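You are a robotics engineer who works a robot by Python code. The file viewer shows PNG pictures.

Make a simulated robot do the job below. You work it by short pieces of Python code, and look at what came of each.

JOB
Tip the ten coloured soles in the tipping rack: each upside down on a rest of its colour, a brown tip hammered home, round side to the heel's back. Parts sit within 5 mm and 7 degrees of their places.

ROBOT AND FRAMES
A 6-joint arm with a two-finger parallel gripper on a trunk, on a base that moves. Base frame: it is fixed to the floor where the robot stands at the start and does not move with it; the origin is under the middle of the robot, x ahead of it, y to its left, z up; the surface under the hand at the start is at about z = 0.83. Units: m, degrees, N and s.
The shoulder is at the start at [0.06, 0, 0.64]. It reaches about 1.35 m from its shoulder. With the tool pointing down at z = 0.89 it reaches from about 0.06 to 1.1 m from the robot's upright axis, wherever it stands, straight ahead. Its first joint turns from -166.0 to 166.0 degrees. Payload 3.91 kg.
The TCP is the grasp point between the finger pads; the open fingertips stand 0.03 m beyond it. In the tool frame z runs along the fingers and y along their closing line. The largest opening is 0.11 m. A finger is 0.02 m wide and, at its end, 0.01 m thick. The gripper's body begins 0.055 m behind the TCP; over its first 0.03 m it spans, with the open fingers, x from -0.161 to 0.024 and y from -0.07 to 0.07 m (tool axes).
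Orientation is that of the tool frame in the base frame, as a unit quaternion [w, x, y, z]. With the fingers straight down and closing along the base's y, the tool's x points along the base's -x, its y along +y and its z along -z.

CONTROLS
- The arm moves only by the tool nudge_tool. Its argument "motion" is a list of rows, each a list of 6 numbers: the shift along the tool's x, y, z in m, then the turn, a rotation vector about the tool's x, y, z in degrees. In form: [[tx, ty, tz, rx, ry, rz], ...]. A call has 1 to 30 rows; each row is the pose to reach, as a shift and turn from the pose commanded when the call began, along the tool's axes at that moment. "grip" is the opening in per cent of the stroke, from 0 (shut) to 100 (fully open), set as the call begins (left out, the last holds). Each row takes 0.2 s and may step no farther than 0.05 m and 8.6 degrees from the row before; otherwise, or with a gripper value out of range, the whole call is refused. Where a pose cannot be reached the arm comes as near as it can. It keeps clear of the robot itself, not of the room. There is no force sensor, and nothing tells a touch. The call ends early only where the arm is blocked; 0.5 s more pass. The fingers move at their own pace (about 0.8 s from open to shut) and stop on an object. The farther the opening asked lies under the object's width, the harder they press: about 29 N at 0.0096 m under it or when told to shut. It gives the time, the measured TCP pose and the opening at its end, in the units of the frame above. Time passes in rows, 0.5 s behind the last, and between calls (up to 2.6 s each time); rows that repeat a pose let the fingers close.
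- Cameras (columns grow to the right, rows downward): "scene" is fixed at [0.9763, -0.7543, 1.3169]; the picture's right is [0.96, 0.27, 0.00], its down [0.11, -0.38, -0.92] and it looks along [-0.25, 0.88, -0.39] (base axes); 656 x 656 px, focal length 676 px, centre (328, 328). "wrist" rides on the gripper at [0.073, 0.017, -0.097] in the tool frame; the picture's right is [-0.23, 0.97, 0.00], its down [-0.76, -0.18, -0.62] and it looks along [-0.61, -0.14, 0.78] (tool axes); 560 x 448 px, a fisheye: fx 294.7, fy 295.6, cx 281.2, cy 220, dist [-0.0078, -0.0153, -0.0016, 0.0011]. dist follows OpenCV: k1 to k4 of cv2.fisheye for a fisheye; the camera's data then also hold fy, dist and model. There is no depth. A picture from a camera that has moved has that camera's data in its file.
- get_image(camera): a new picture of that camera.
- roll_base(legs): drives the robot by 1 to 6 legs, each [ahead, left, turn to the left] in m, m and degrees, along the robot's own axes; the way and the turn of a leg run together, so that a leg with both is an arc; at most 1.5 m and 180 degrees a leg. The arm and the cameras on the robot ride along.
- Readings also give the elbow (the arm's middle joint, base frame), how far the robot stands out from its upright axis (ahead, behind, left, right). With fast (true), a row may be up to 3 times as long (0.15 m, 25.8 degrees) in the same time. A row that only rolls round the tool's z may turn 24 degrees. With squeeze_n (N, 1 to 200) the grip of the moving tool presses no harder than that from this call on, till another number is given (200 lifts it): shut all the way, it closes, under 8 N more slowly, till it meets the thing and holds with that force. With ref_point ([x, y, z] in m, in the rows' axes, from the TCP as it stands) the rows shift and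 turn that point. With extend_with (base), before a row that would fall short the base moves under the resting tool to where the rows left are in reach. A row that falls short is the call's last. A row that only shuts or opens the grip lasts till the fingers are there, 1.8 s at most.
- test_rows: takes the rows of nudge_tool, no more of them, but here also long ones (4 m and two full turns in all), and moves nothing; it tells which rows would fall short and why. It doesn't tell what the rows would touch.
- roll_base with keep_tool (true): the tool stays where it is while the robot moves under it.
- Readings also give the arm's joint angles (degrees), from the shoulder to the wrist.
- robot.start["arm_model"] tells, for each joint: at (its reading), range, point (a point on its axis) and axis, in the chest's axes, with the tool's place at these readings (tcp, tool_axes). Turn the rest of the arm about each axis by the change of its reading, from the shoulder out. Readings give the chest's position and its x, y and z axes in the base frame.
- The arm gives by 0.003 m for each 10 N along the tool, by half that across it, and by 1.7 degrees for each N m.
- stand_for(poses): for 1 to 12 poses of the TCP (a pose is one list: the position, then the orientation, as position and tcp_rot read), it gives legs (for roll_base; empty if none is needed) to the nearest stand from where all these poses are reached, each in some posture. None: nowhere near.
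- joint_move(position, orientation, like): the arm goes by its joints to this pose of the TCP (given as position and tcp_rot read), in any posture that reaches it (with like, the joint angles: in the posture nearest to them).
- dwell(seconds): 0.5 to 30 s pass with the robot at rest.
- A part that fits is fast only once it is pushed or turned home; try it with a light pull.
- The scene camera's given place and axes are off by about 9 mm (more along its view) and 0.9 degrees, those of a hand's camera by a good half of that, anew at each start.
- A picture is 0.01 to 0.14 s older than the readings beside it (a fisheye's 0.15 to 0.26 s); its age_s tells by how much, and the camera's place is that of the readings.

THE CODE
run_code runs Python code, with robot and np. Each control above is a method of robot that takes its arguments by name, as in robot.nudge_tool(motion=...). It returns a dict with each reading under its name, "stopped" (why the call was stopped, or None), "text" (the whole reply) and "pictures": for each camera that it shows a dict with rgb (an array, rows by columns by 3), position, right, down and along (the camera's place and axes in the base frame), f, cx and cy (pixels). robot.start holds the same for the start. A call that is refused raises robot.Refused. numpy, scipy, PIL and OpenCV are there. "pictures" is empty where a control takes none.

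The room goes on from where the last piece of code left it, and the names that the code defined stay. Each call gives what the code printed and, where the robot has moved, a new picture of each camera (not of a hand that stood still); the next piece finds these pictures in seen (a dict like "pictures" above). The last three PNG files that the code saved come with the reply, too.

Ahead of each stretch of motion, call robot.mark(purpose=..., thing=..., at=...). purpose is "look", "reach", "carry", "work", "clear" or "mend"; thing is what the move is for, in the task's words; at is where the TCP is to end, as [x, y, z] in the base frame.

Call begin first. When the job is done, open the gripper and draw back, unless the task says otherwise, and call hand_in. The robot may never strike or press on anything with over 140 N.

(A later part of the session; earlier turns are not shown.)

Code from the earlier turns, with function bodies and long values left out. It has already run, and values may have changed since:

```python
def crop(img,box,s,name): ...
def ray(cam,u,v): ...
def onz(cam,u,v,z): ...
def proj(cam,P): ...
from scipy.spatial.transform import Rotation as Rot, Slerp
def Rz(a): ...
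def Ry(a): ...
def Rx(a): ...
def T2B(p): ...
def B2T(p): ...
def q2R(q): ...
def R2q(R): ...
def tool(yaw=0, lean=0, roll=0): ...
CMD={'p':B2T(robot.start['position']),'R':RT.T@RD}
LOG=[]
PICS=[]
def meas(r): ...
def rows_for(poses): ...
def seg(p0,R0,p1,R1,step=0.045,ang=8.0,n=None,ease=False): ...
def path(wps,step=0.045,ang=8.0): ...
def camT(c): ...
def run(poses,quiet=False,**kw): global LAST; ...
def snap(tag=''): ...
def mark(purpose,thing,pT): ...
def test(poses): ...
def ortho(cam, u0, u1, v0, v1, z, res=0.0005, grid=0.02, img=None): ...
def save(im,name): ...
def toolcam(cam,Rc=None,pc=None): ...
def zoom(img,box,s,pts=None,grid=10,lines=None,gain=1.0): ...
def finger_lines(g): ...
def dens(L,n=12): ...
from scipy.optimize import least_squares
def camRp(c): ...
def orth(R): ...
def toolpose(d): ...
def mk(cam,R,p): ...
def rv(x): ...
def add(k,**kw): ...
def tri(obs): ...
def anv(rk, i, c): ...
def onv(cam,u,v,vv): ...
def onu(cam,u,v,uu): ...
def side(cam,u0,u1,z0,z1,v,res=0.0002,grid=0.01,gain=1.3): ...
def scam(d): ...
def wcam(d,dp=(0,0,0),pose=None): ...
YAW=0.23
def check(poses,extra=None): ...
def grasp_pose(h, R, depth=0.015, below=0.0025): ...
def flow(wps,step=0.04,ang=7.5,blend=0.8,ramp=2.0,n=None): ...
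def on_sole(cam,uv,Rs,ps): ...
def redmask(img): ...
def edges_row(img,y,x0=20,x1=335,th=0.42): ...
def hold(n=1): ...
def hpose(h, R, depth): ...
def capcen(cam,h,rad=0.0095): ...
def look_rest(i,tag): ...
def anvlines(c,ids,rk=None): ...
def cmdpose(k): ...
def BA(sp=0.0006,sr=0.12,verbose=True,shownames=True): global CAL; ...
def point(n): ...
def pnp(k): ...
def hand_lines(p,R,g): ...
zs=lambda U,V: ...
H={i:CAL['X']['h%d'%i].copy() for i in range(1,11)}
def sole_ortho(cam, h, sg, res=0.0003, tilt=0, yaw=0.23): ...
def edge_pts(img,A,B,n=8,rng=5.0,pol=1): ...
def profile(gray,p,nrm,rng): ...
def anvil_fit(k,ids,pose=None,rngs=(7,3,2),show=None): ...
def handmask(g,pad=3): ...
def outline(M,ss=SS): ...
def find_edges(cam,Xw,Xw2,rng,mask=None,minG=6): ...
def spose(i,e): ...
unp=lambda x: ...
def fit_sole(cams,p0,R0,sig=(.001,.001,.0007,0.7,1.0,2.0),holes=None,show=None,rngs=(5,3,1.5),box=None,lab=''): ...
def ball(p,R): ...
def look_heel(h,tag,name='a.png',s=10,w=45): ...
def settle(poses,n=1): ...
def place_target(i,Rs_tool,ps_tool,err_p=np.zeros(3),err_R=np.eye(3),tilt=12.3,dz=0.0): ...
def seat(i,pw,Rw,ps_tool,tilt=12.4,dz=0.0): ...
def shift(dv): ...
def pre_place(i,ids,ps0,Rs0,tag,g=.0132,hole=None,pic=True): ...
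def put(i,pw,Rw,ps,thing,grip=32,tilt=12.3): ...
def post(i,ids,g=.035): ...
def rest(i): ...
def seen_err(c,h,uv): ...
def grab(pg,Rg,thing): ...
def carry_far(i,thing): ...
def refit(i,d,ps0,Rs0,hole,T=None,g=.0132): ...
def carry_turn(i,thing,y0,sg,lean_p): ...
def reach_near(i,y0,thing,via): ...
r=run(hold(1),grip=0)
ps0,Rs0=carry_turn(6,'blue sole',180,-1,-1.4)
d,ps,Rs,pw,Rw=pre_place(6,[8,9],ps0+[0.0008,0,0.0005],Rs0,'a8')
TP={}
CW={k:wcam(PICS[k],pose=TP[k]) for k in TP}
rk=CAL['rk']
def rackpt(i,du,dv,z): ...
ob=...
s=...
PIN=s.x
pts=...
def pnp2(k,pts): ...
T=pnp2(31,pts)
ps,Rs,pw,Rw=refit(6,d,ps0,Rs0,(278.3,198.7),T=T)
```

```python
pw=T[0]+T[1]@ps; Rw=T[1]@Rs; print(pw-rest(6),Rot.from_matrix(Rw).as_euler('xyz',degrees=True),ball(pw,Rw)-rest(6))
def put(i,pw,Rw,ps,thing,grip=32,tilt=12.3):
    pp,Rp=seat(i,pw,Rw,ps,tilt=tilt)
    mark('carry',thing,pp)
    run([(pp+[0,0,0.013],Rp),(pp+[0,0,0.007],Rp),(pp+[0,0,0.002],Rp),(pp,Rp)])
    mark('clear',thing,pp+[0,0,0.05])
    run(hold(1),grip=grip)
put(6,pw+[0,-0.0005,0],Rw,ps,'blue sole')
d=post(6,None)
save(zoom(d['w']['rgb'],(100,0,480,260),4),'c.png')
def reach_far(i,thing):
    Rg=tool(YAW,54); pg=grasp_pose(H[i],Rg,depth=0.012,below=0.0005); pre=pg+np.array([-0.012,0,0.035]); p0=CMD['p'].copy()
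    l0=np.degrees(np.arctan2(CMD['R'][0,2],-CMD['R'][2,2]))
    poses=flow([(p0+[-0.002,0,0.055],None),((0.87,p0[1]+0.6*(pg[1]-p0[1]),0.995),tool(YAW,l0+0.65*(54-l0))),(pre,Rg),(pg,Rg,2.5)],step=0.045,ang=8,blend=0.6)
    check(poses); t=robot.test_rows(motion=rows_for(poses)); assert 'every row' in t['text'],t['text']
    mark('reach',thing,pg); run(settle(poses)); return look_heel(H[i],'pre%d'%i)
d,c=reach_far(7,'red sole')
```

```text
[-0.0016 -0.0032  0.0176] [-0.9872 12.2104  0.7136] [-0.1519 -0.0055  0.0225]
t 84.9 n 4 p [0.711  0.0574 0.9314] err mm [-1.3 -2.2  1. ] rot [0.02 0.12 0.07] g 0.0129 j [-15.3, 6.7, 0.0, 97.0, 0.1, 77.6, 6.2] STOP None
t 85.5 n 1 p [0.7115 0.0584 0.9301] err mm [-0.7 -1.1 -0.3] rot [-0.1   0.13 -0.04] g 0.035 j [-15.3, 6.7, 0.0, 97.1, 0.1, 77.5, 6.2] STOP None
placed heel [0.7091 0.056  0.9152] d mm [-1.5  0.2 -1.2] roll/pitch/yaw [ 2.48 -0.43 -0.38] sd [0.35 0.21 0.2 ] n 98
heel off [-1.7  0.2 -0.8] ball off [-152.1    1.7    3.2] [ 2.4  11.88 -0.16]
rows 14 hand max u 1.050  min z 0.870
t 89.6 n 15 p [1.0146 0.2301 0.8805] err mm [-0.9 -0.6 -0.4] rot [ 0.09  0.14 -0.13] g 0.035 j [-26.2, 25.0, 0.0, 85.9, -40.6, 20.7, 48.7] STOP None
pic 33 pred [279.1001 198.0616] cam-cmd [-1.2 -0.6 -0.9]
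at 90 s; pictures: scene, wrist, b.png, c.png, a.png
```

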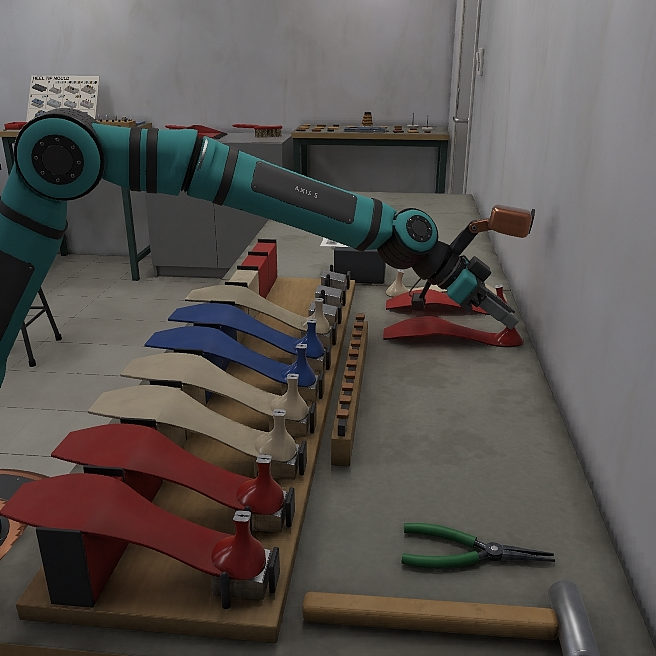

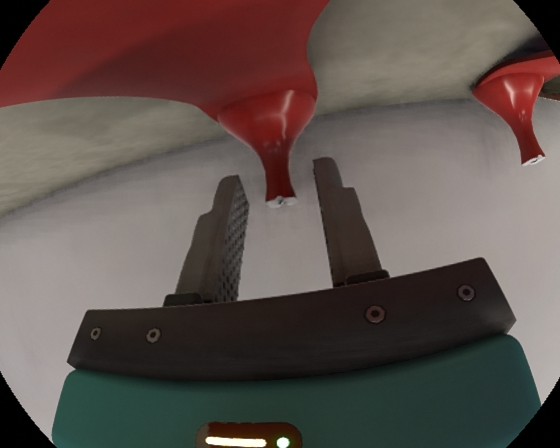

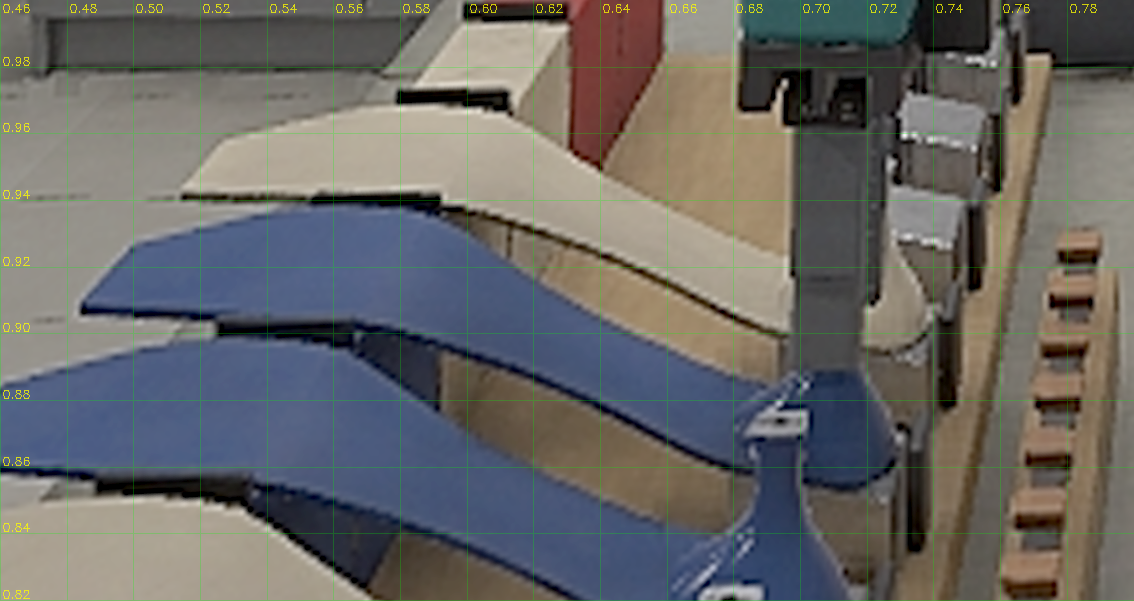

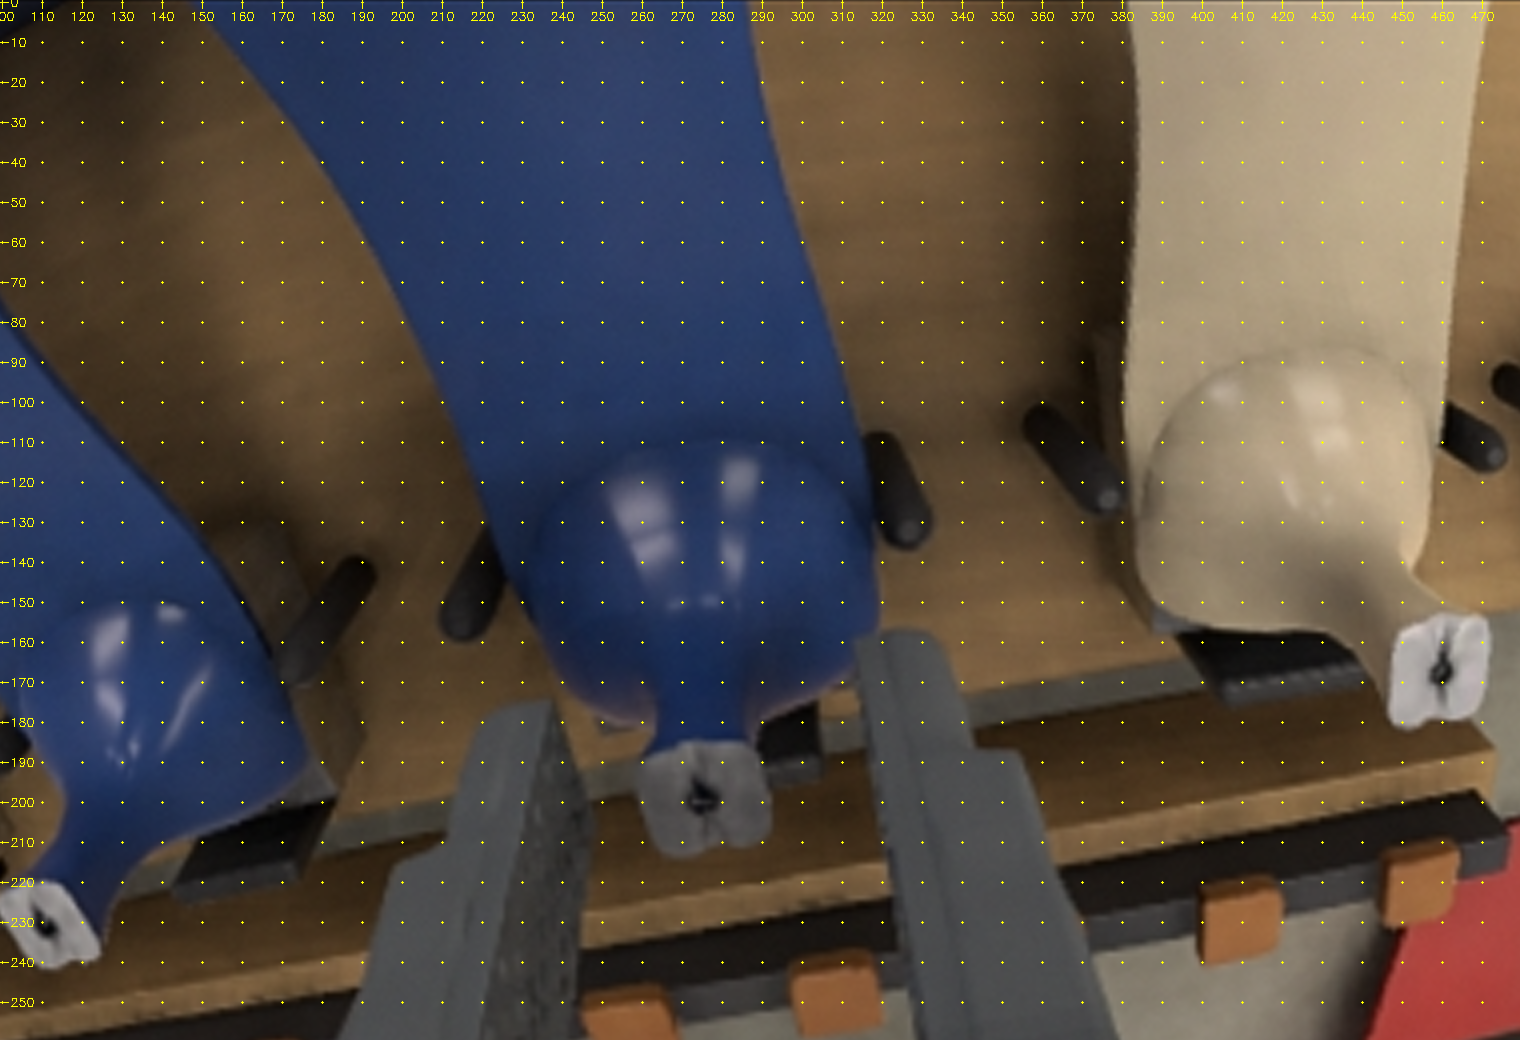

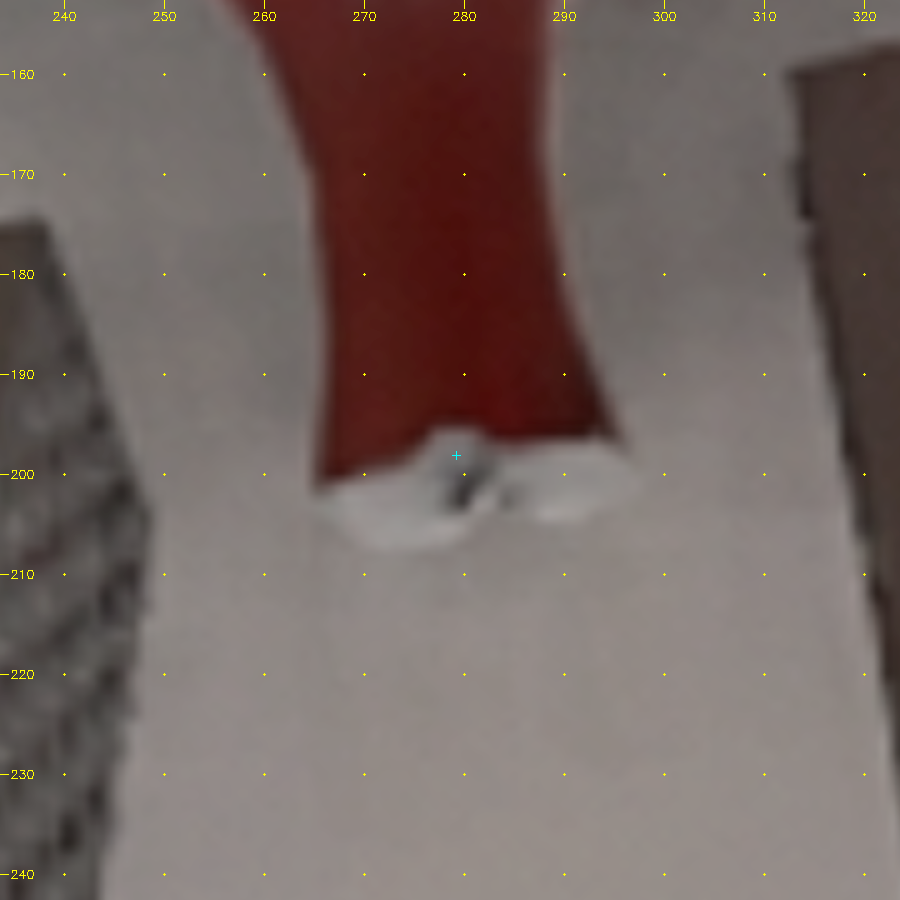

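```python
r=run(hold(1),grip=0); assert 0.012<r['grip_width']<0.014, r['grip_width']
ps0,Rs0=carry_far(9,'red sole')
d=snap('a7'); T=anvil_fit(len(PICS)-1,[8,10],show='b.png')
ps,Rs,pw,Rw=refit(9,d,ps0,Rs0,(279.3,201.5),T=T)
print('hand only',(T[0]+T[1]@ps-rest(9))*1e3,Rot.from_matrix(T[1]@Rs).as_euler('xyz',degrees=True))
save(side(scam(d),0.46,0.80,0.82,1.0,rest(9)[1],res=0.0003,grid=0.02,gain=1.5),'c.png')
```

```text
t 90.1 n 1 p [1.0147 0.2298 0.88  ] err mm [-0.8 -0.9 -0.9] rot [-0.02  0.05 -0.19] g 0.0131 j [-26.2, 25.0, 0.0, 85.9, -40.6, 20.7, 48.7] STOP None
rows 14 hand max u 1.050  min z 0.878
t 93.4 n 15 p [0.6971 0.3326 0.9435] err mm [ 1.2  0.8 -1. ] rot [-0.08  0.22 -0.28] g 0.0131 j [-43.7, 2.4, 0.0, 106.1, -35.0, 40.8, 54.9] STOP None
34 a7 25 true-cmd rot [0.05 0.05 0.  ] mm [0.6 1.1 0.8] sd [0.23 0.3  0.24] [0.5 0.6 0.3] med 0.17
in hand heel [-0.0022 -0.0002  0.0171] d mm [0.  0.1 0.2] roll/pitch/yaw [0.51 0.31 0.07] sd [0.34 0.24 0.13] n 39
world heel [0.7112 0.3332 0.9332] d mm [ 1.8  0.5 -0.3] roll/pitch/yaw [-0.22 -0.32  0.28] sd [0.25 0.12 0.12] n 100
heel off [ 1.6  1.4 17.2] ball off [-148.8    0.1   22.7] [ 0.42 12.44  0.6 ]
hand only [-0.1577  0.9593 17.9271] [ 0.5761 12.7563  0.317 ]
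at 93 s; pictures: scene, wrist, b.png, a.png, c.png
```

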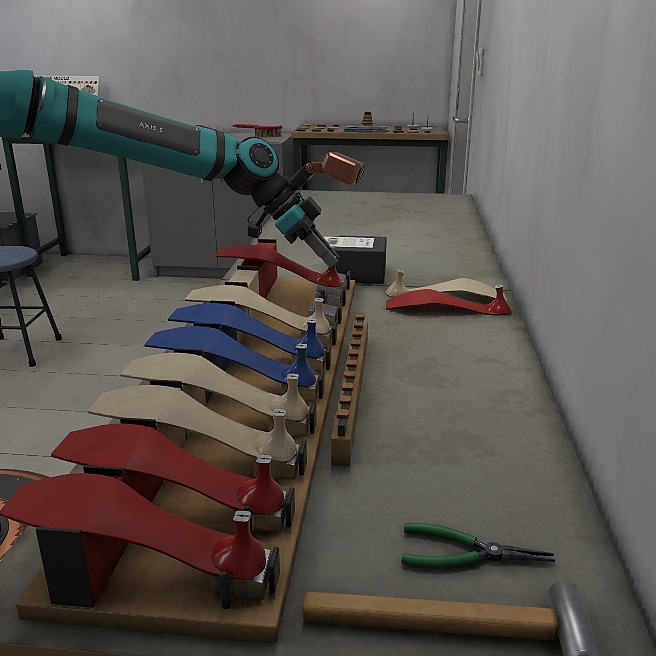

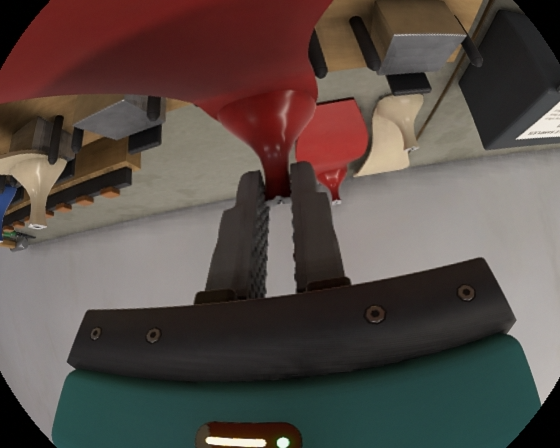

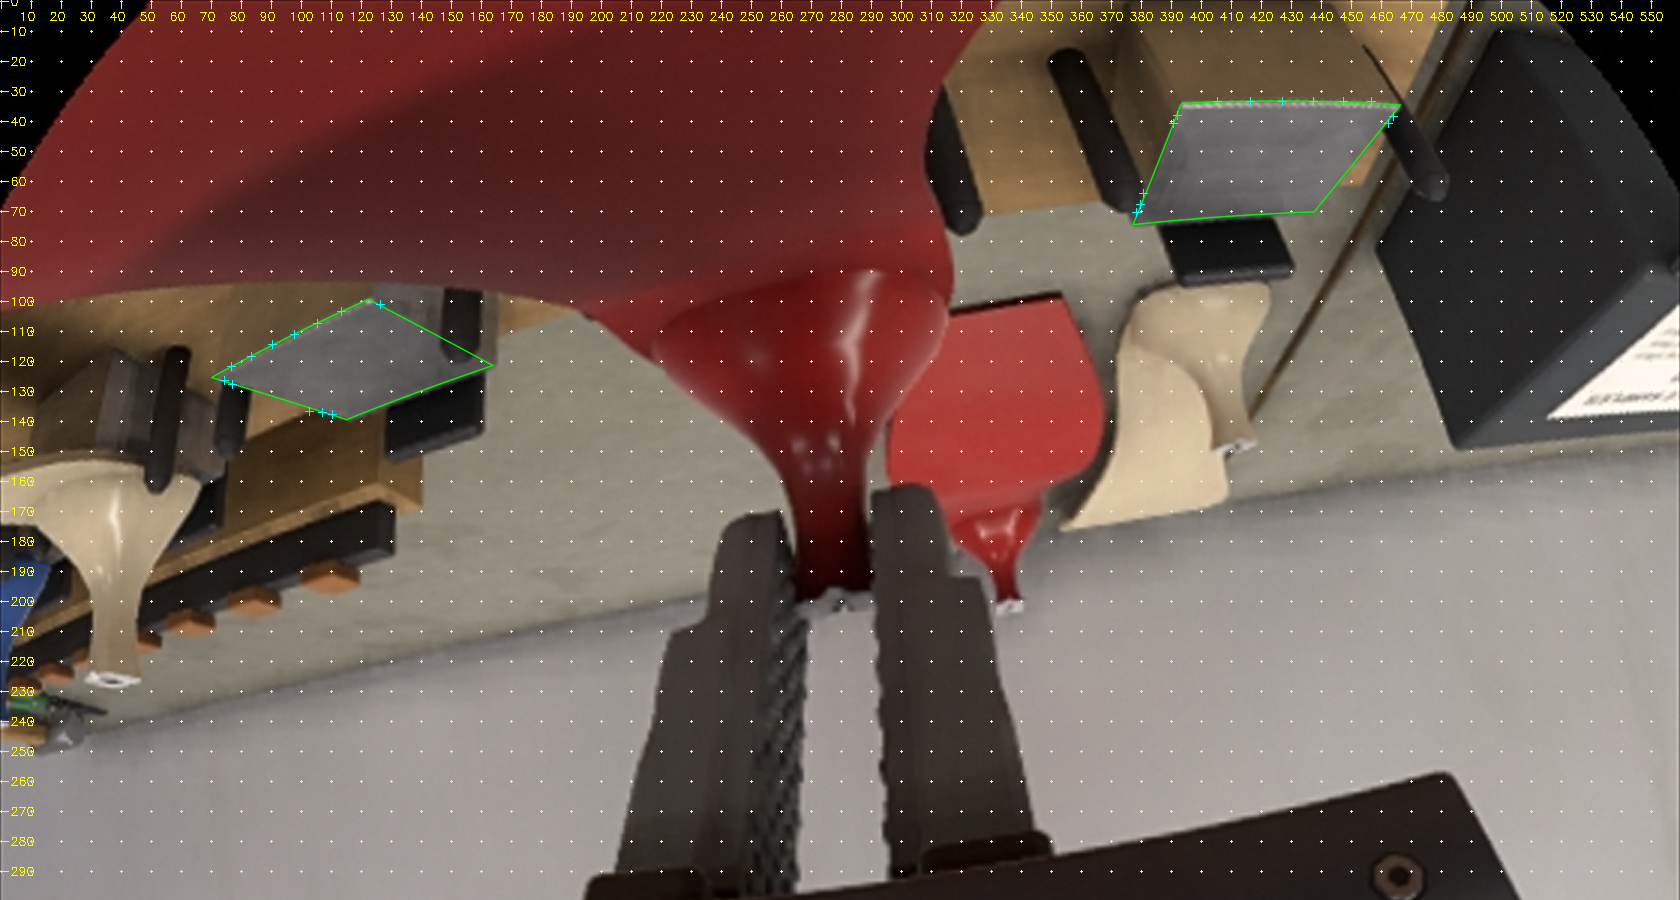

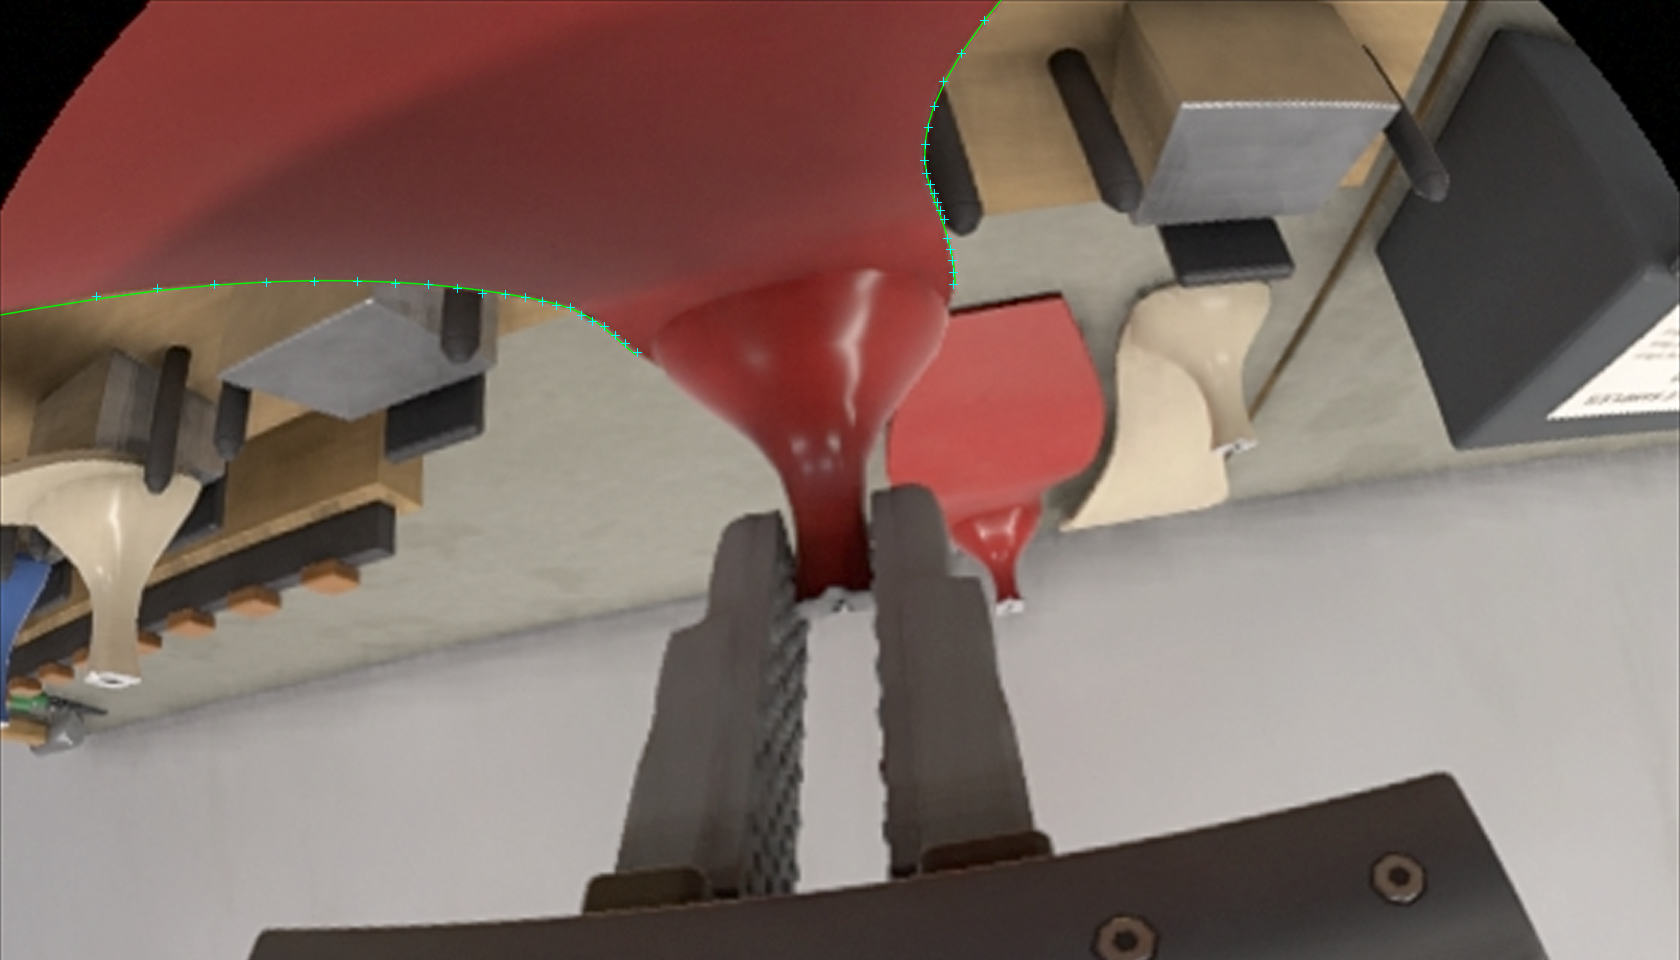

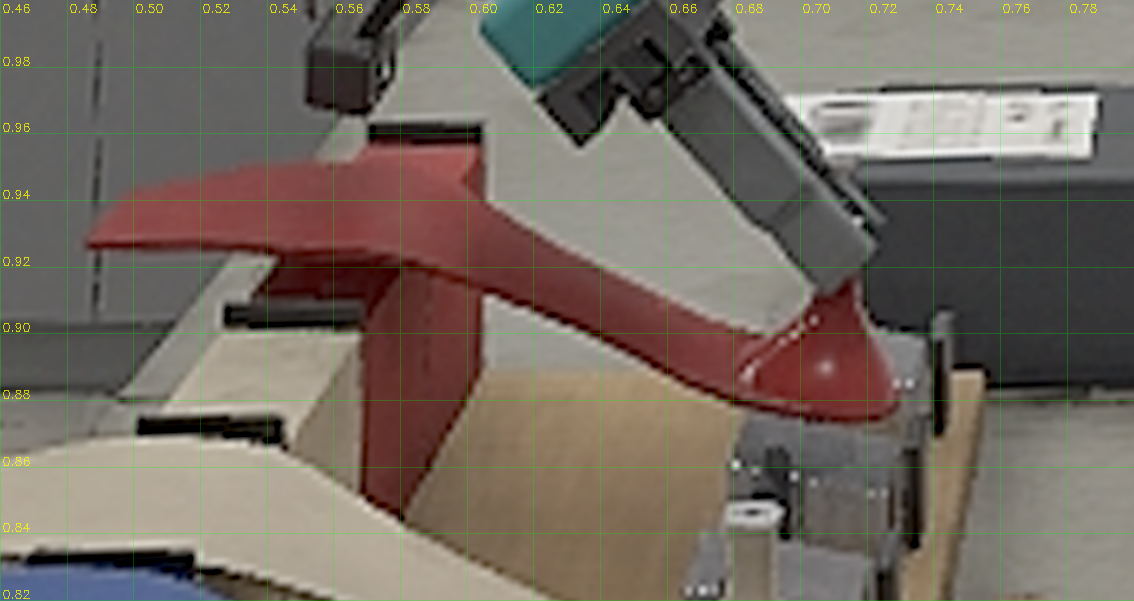

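```python
put(9,(pw+T[0]+T[1]@ps)/2,Rw,ps,'red sole')
d=post(9,[8,10])
d,c=reach_far(9,'red sole')
```

```text
t 94.5 n 4 p [0.6959 0.3316 0.9275] err mm [0.7 1.  0.6] rot [-0.08  0.36  0.08] g 0.0131 j [-43.6, 2.6, 0.0, 107.7, -36.2, 39.2, 56.4] STOP None
t 95.1 n 1 p [0.6957 0.3309 0.9264] err mm [ 0.5  0.2 -0.5] rot [-0.09 -0.11  0.33] g 0.0354 j [-43.6, 2.6, 0.0, 108.0, -37.0, 38.8, 57.1] STOP None
35 rel9 29 true-cmd rot [-0.22  0.14  0.08] mm [ 1.2 -0.  -0.7] sd [0.12 0.23 0.17] [0.3 0.5 0.2] med 0.16
placed heel [0.7086 0.3331 0.9164] d mm [-1.1  1.3  0.2] roll/pitch/yaw [-0.41 -0.32  0.83] sd [0.34 0.14 0.14] n 102
heel off [-1.1  1.3  0.4] ball off [-151.4   -1.6    4.7] [-0.23 11.98  1.08]
rows 13 hand max u 1.050  min z 0.869
t 98.1 n 14 p [1.0159 0.3803 0.8798] err mm [ 0.5  0.8 -1. ] rot [-0.16  0.21 -0.14] g 0.0354 j [-35.7, 30.4, 0.0, 77.1, -46.5, 29.4, 58.5] STOP None
pic 36 pred [279.1001 198.0616] cam-cmd [-2.   1.8 -0.3]
at 98 s; pictures: scene, wrist, b.png, a.png
```

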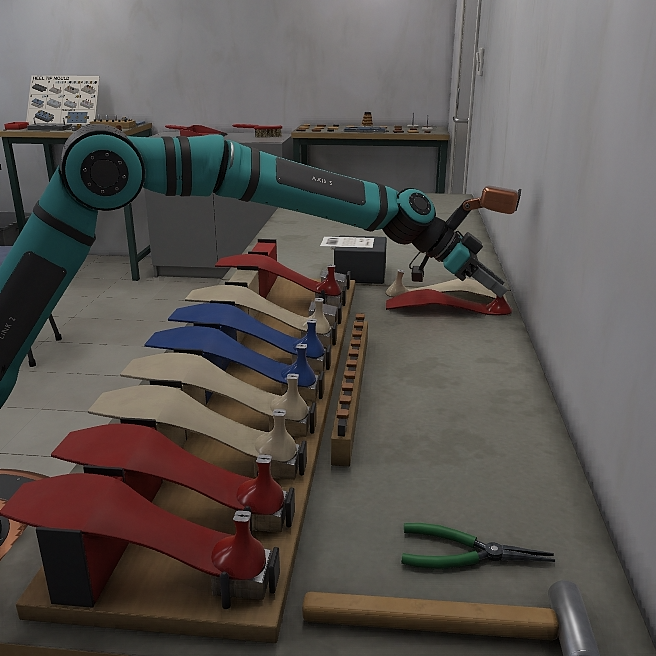

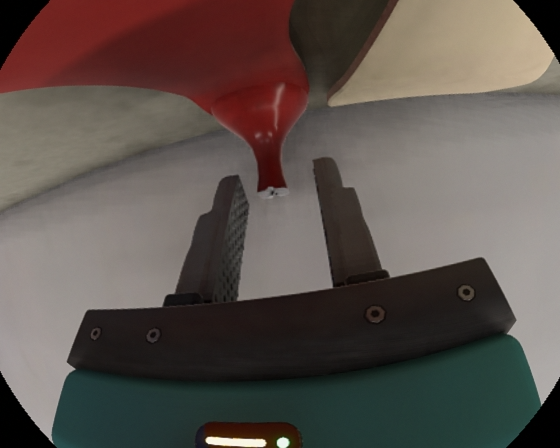

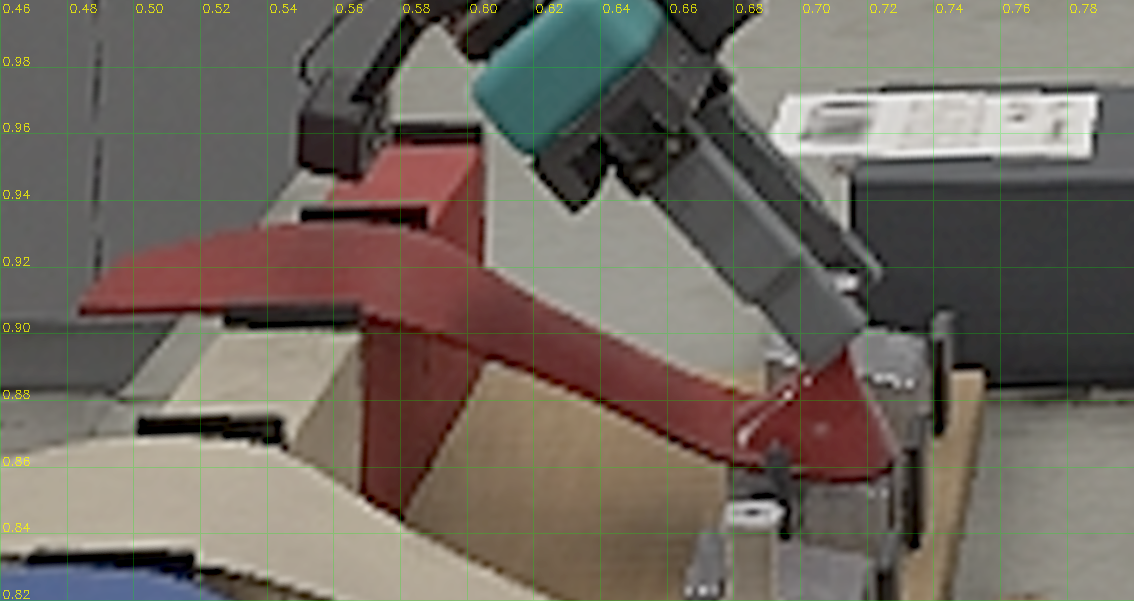

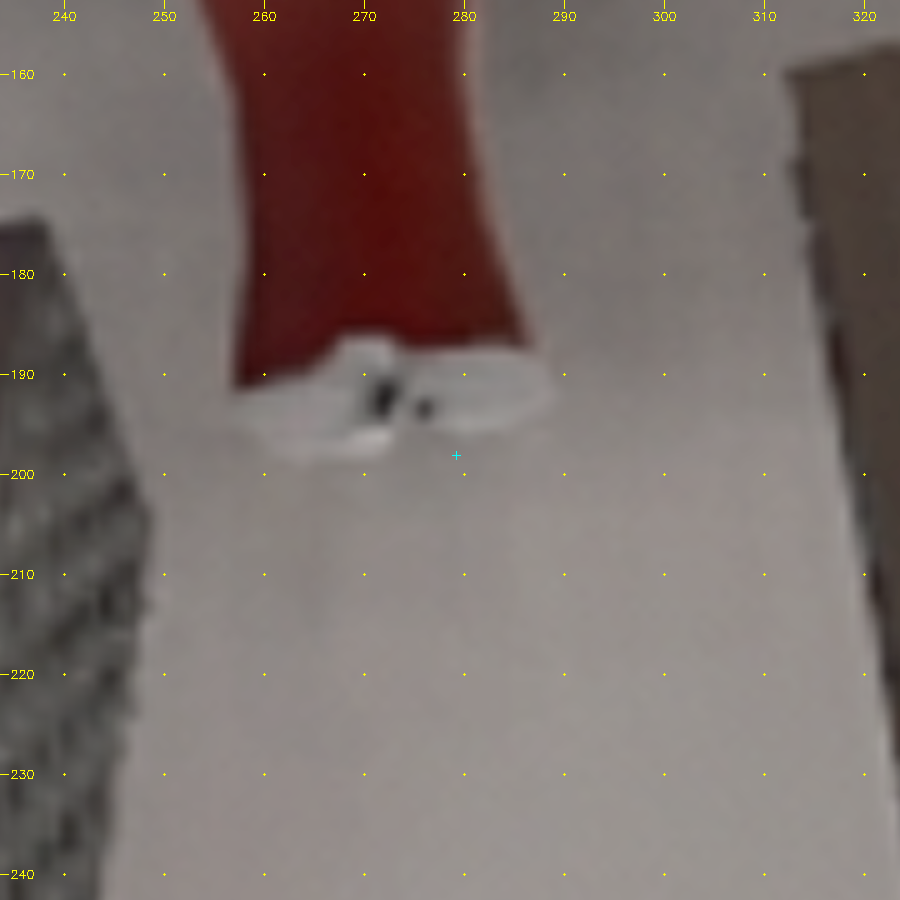

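```python
e=seen_err(c,H[9],(272.7,192.3)); print(e*1e3)
pg=CMD['p']+e*0.9; mark('reach','red sole',pg)
run([(pg,CMD['R'])])
r=run(hold(1),grip=0); assert 0.012<r['grip_width']<0.014, r['grip_width']
ps0,Rs0=carry_far(10,'red sole')
d=snap('a9')
save(zoom(d['w']['rgb'],(0,0,420,260),4,gain=1.3),'b.png')
save(side(scam(d),0.46,0.80,0.82,1.0,rest(10)[1],res=0.0003,grid=0.02,gain=1.5),'c.png')
```

```text
[-0.4711 -2.4156 -3.148 ]
t 98.6 n 1 p [1.0151 0.3786 0.8786] err mm [0.1 1.3 0.6] rot [-0.06  0.21 -0.09] g 0.0354 j [-35.5, 30.3, 0.0, 77.6, -46.9, 29.0, 58.9] STOP None
t 99.1 n 1 p [1.0143 0.3782 0.8783] err mm [-0.7  0.9  0.3] rot [-0.06  0.21 -0.09] g 0.0135 j [-35.5, 30.3, 0.0, 77.6, -46.8, 29.0, 58.9] STOP None
rows 14 hand max u 1.049  min z 0.875
t 102.6 n 15 p [0.6948 0.4248 0.9435] err mm [-0.7  1.  -1. ] rot [-0.26  0.24 -0.11] g 0.0134 j [-50.4, 7.5, 0.0, 100.1, -37.8, 45.3, 61.5] STOP None
at 103 s; pictures: scene, wrist, b.png, c.png
```

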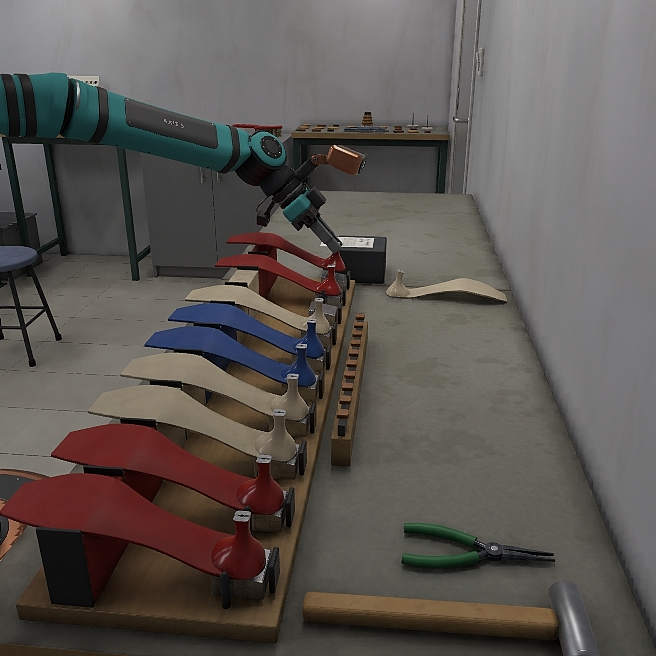

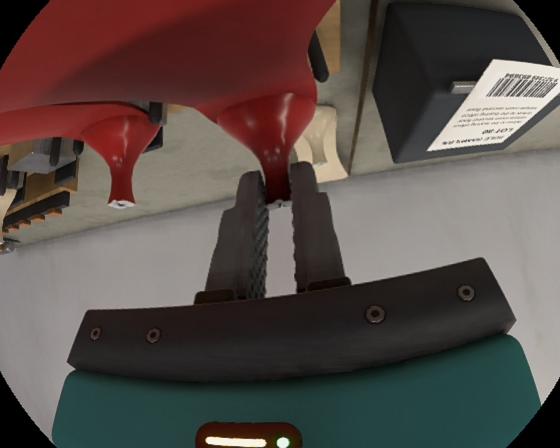

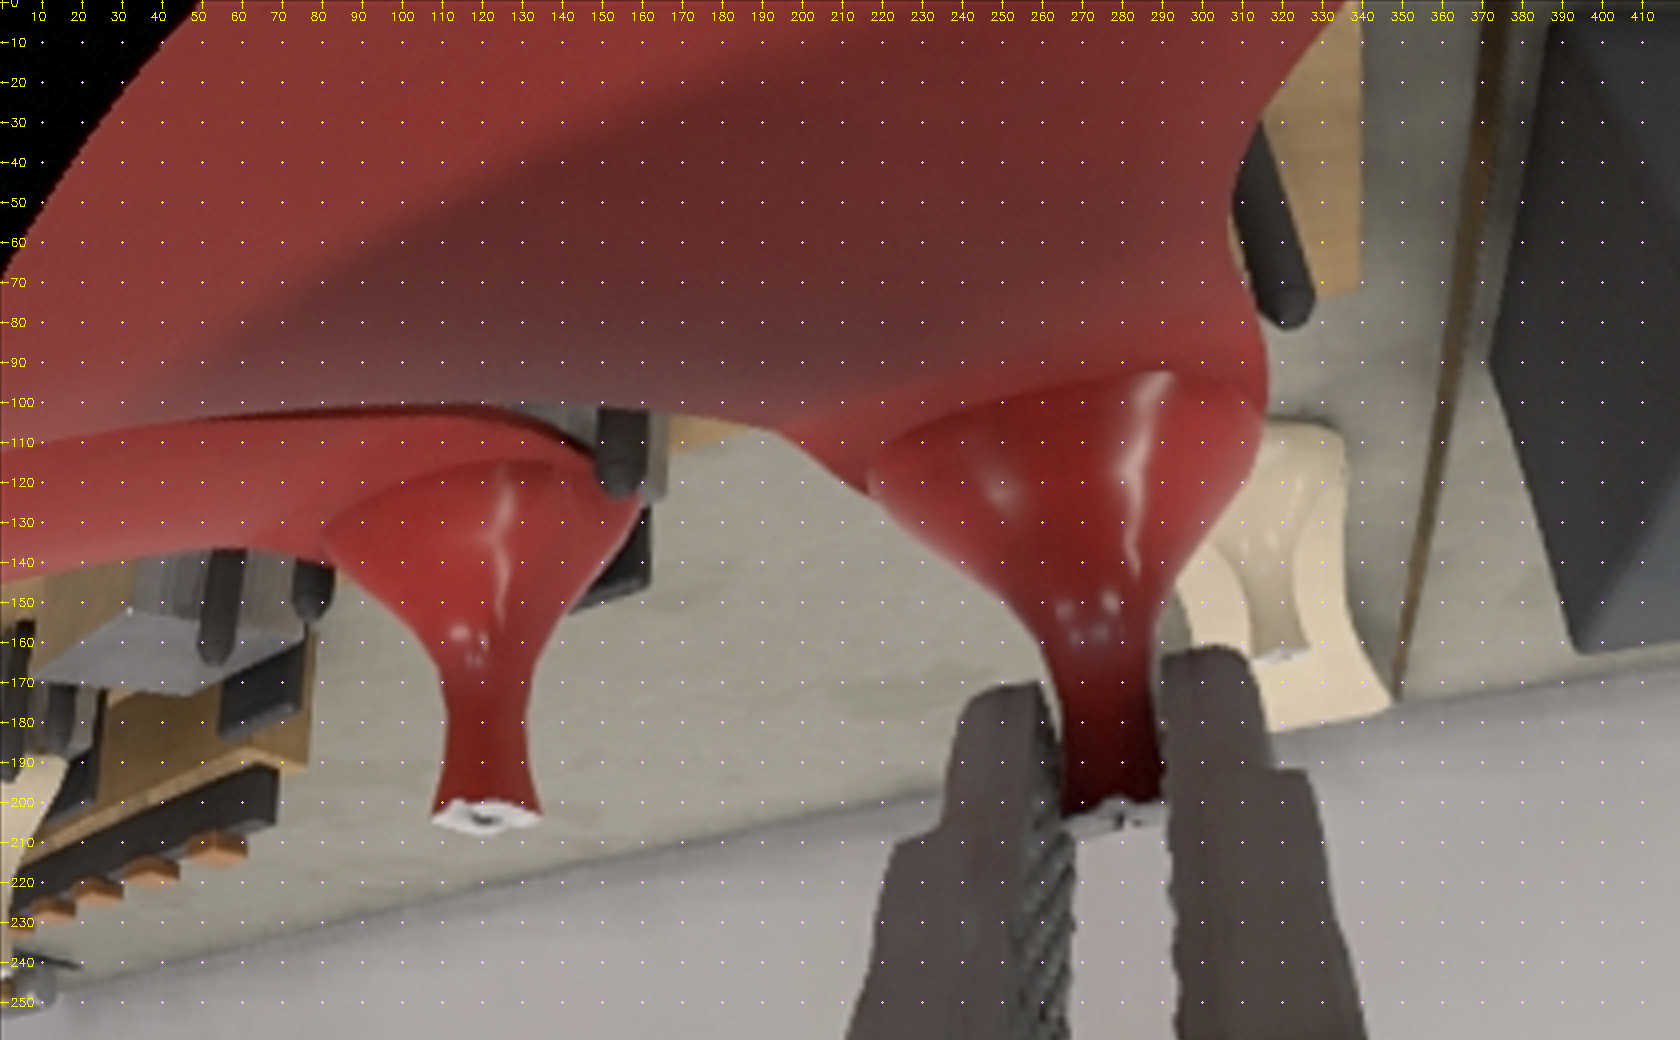

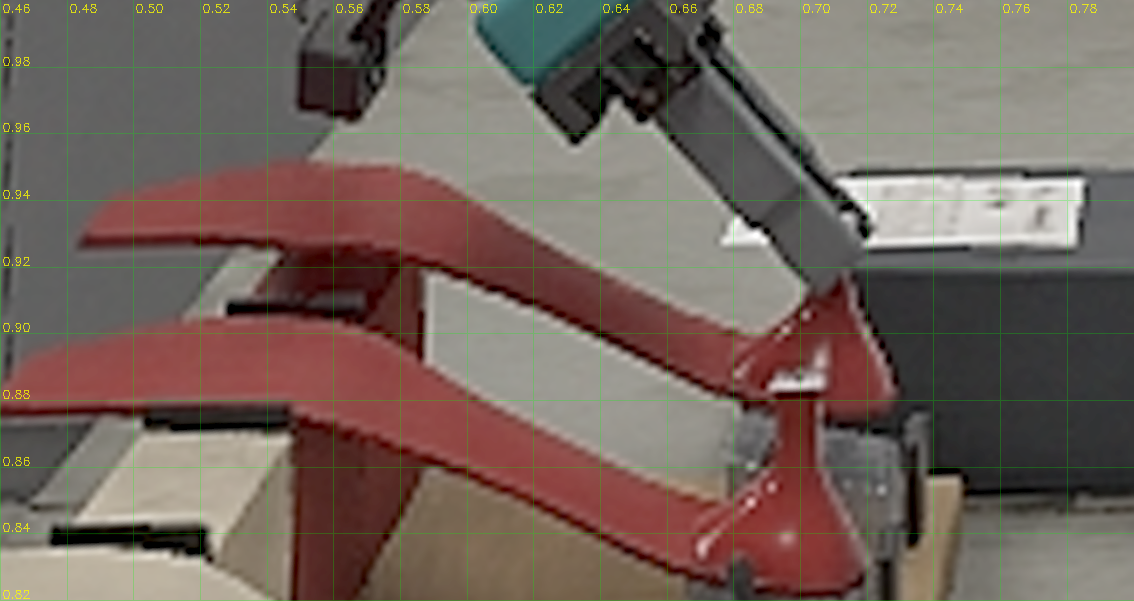

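```python
c7=wcam(PICS[34],pose=T)
pin=lambda i,s:rackpt(i,PIN[0],s*PIN[1],PIN[2])
o7=[(9,1,(320,73.5)),(9,-1,(153.5,115.5)),(8,1,(76,149)),(8,-1,(52.5,160.5))]; o9=[(322,77.5),(154.5,119),(77.5,151),(53,162.5)]
pts=[]
for (i,s_,uv),uv9 in zip(o7,o9):
    dlt=proj(c7,pin(i,s_))[0]-uv; print(dlt); pts.append((pin(i+1,s_),np.array(uv9)+dlt))
pts.append((np.array([0.7086,0.3328,0.916]),(121,204.3)))
T=pnp2(len(PICS)-1,pts)
ps,Rs,pw,Rw=refit(10,d,ps0,Rs0,(280,204.5),T=T)
ph,Rh=T[0]+T[1]@ps,T[1]@Rs
print('hand only',(ph-rest(10))*1e3,Rot.from_matrix(Rh).as_euler('xyz',degrees=True))
```

```text
[0.1381 0.4201]
[ 44.2652 -13.0129]
[ 75.7748 -31.2087]
[ 22.224  -10.4285]
37 rot [-0.15 -0.07  0.15] mm [-0.4  0.9 -1. ] res [-0.2 -0.1  0.5 -0.4 -0.2  0.7  0.3 -0.1 -0.3  0.2]
in hand heel [-0.0036  0.0005  0.0167] d mm [0.5 0.7 0.2] roll/pitch/yaw [-0.18  0.31  0.57] sd [0.31 0.34 0.18] n 37
world heel [0.7087 0.4252 0.9337] d mm [-0.3  0.   0.3] roll/pitch/yaw [ 0.25 -0.08  0.16] sd [0.25 0.13 0.13] n 104
heel off [-0.6  1.4 17.7] ball off [-150.9   -1.4   23.6] [ 0.08 12.56  1.09]
hand only [-0.3348  1.3816 17.404 ] [-0.2087 12.644   0.9282]
at 103 s; pictures: a.png
```

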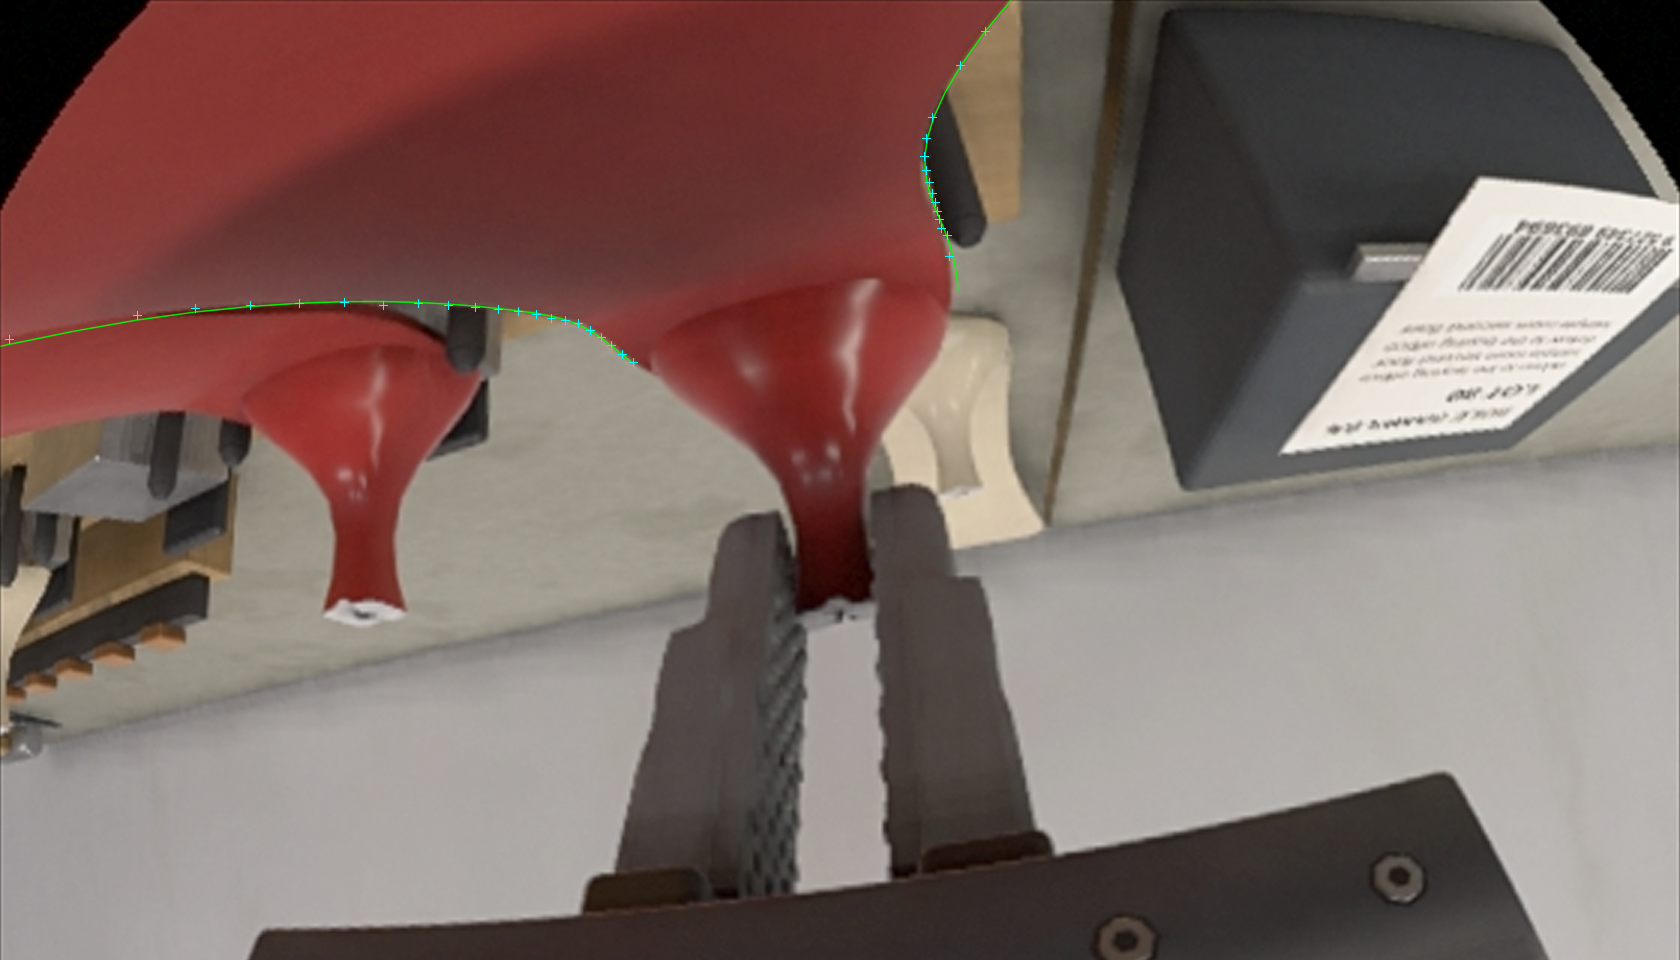

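```python
put(10,ph+[0,-0.0004,0],Rz(-0.2)@Rh,ps,'red sole')
d=post(10,None)
d,c=reach_near(10,0,'beige sole',[((0.79,0.44,0.985),tool(YAW,8))])
```

```text
t 103.6 n 4 p [0.6952 0.4223 0.9275] err mm [-0.6 -0.6  0.5] rot [-0.16 -0.11 -0.06] g 0.0134 j [-50.4, 7.8, 0.0, 101.6, -39.9, 44.0, 64.2] STOP None
t 104.1 n 1 p [0.6961 0.4222 0.9269] err mm [ 0.3 -0.7 -0.1] rot [ 0.16  0.19 -0.18] g 0.0352 j [-50.3, 7.7, 0.0, 101.8, -39.5, 43.6, 64.1] STOP None
placed heel [0.7099 0.4239 0.9173] d mm [0.3 0.1 1.4] roll/pitch/yaw [ 1.68 -0.87  1.27] sd [0.34 0.11 0.12] n 104
heel off [0.6 0.1 1.3] ball off [-149.8   -3.     4.1] [ 1.95 11.41  1.51]
rows 13 hand max u 1.026  min z 0.917
t 107.2 n 13 p [0.8432 0.4506 0.8884] err mm [-0.1 -0.1  1.4] rot [0.03 0.17 0.21] g 0.0352 j [-38.6, 36.3, 0.0, 58.0, 5.4, 94.9, 28.9] STOP None
pic 39 pred [278.8964 199.4686] cam-cmd [-1.2  0.5  1.9]
at 107 s; pictures: scene, wrist, b.png, a.png
```

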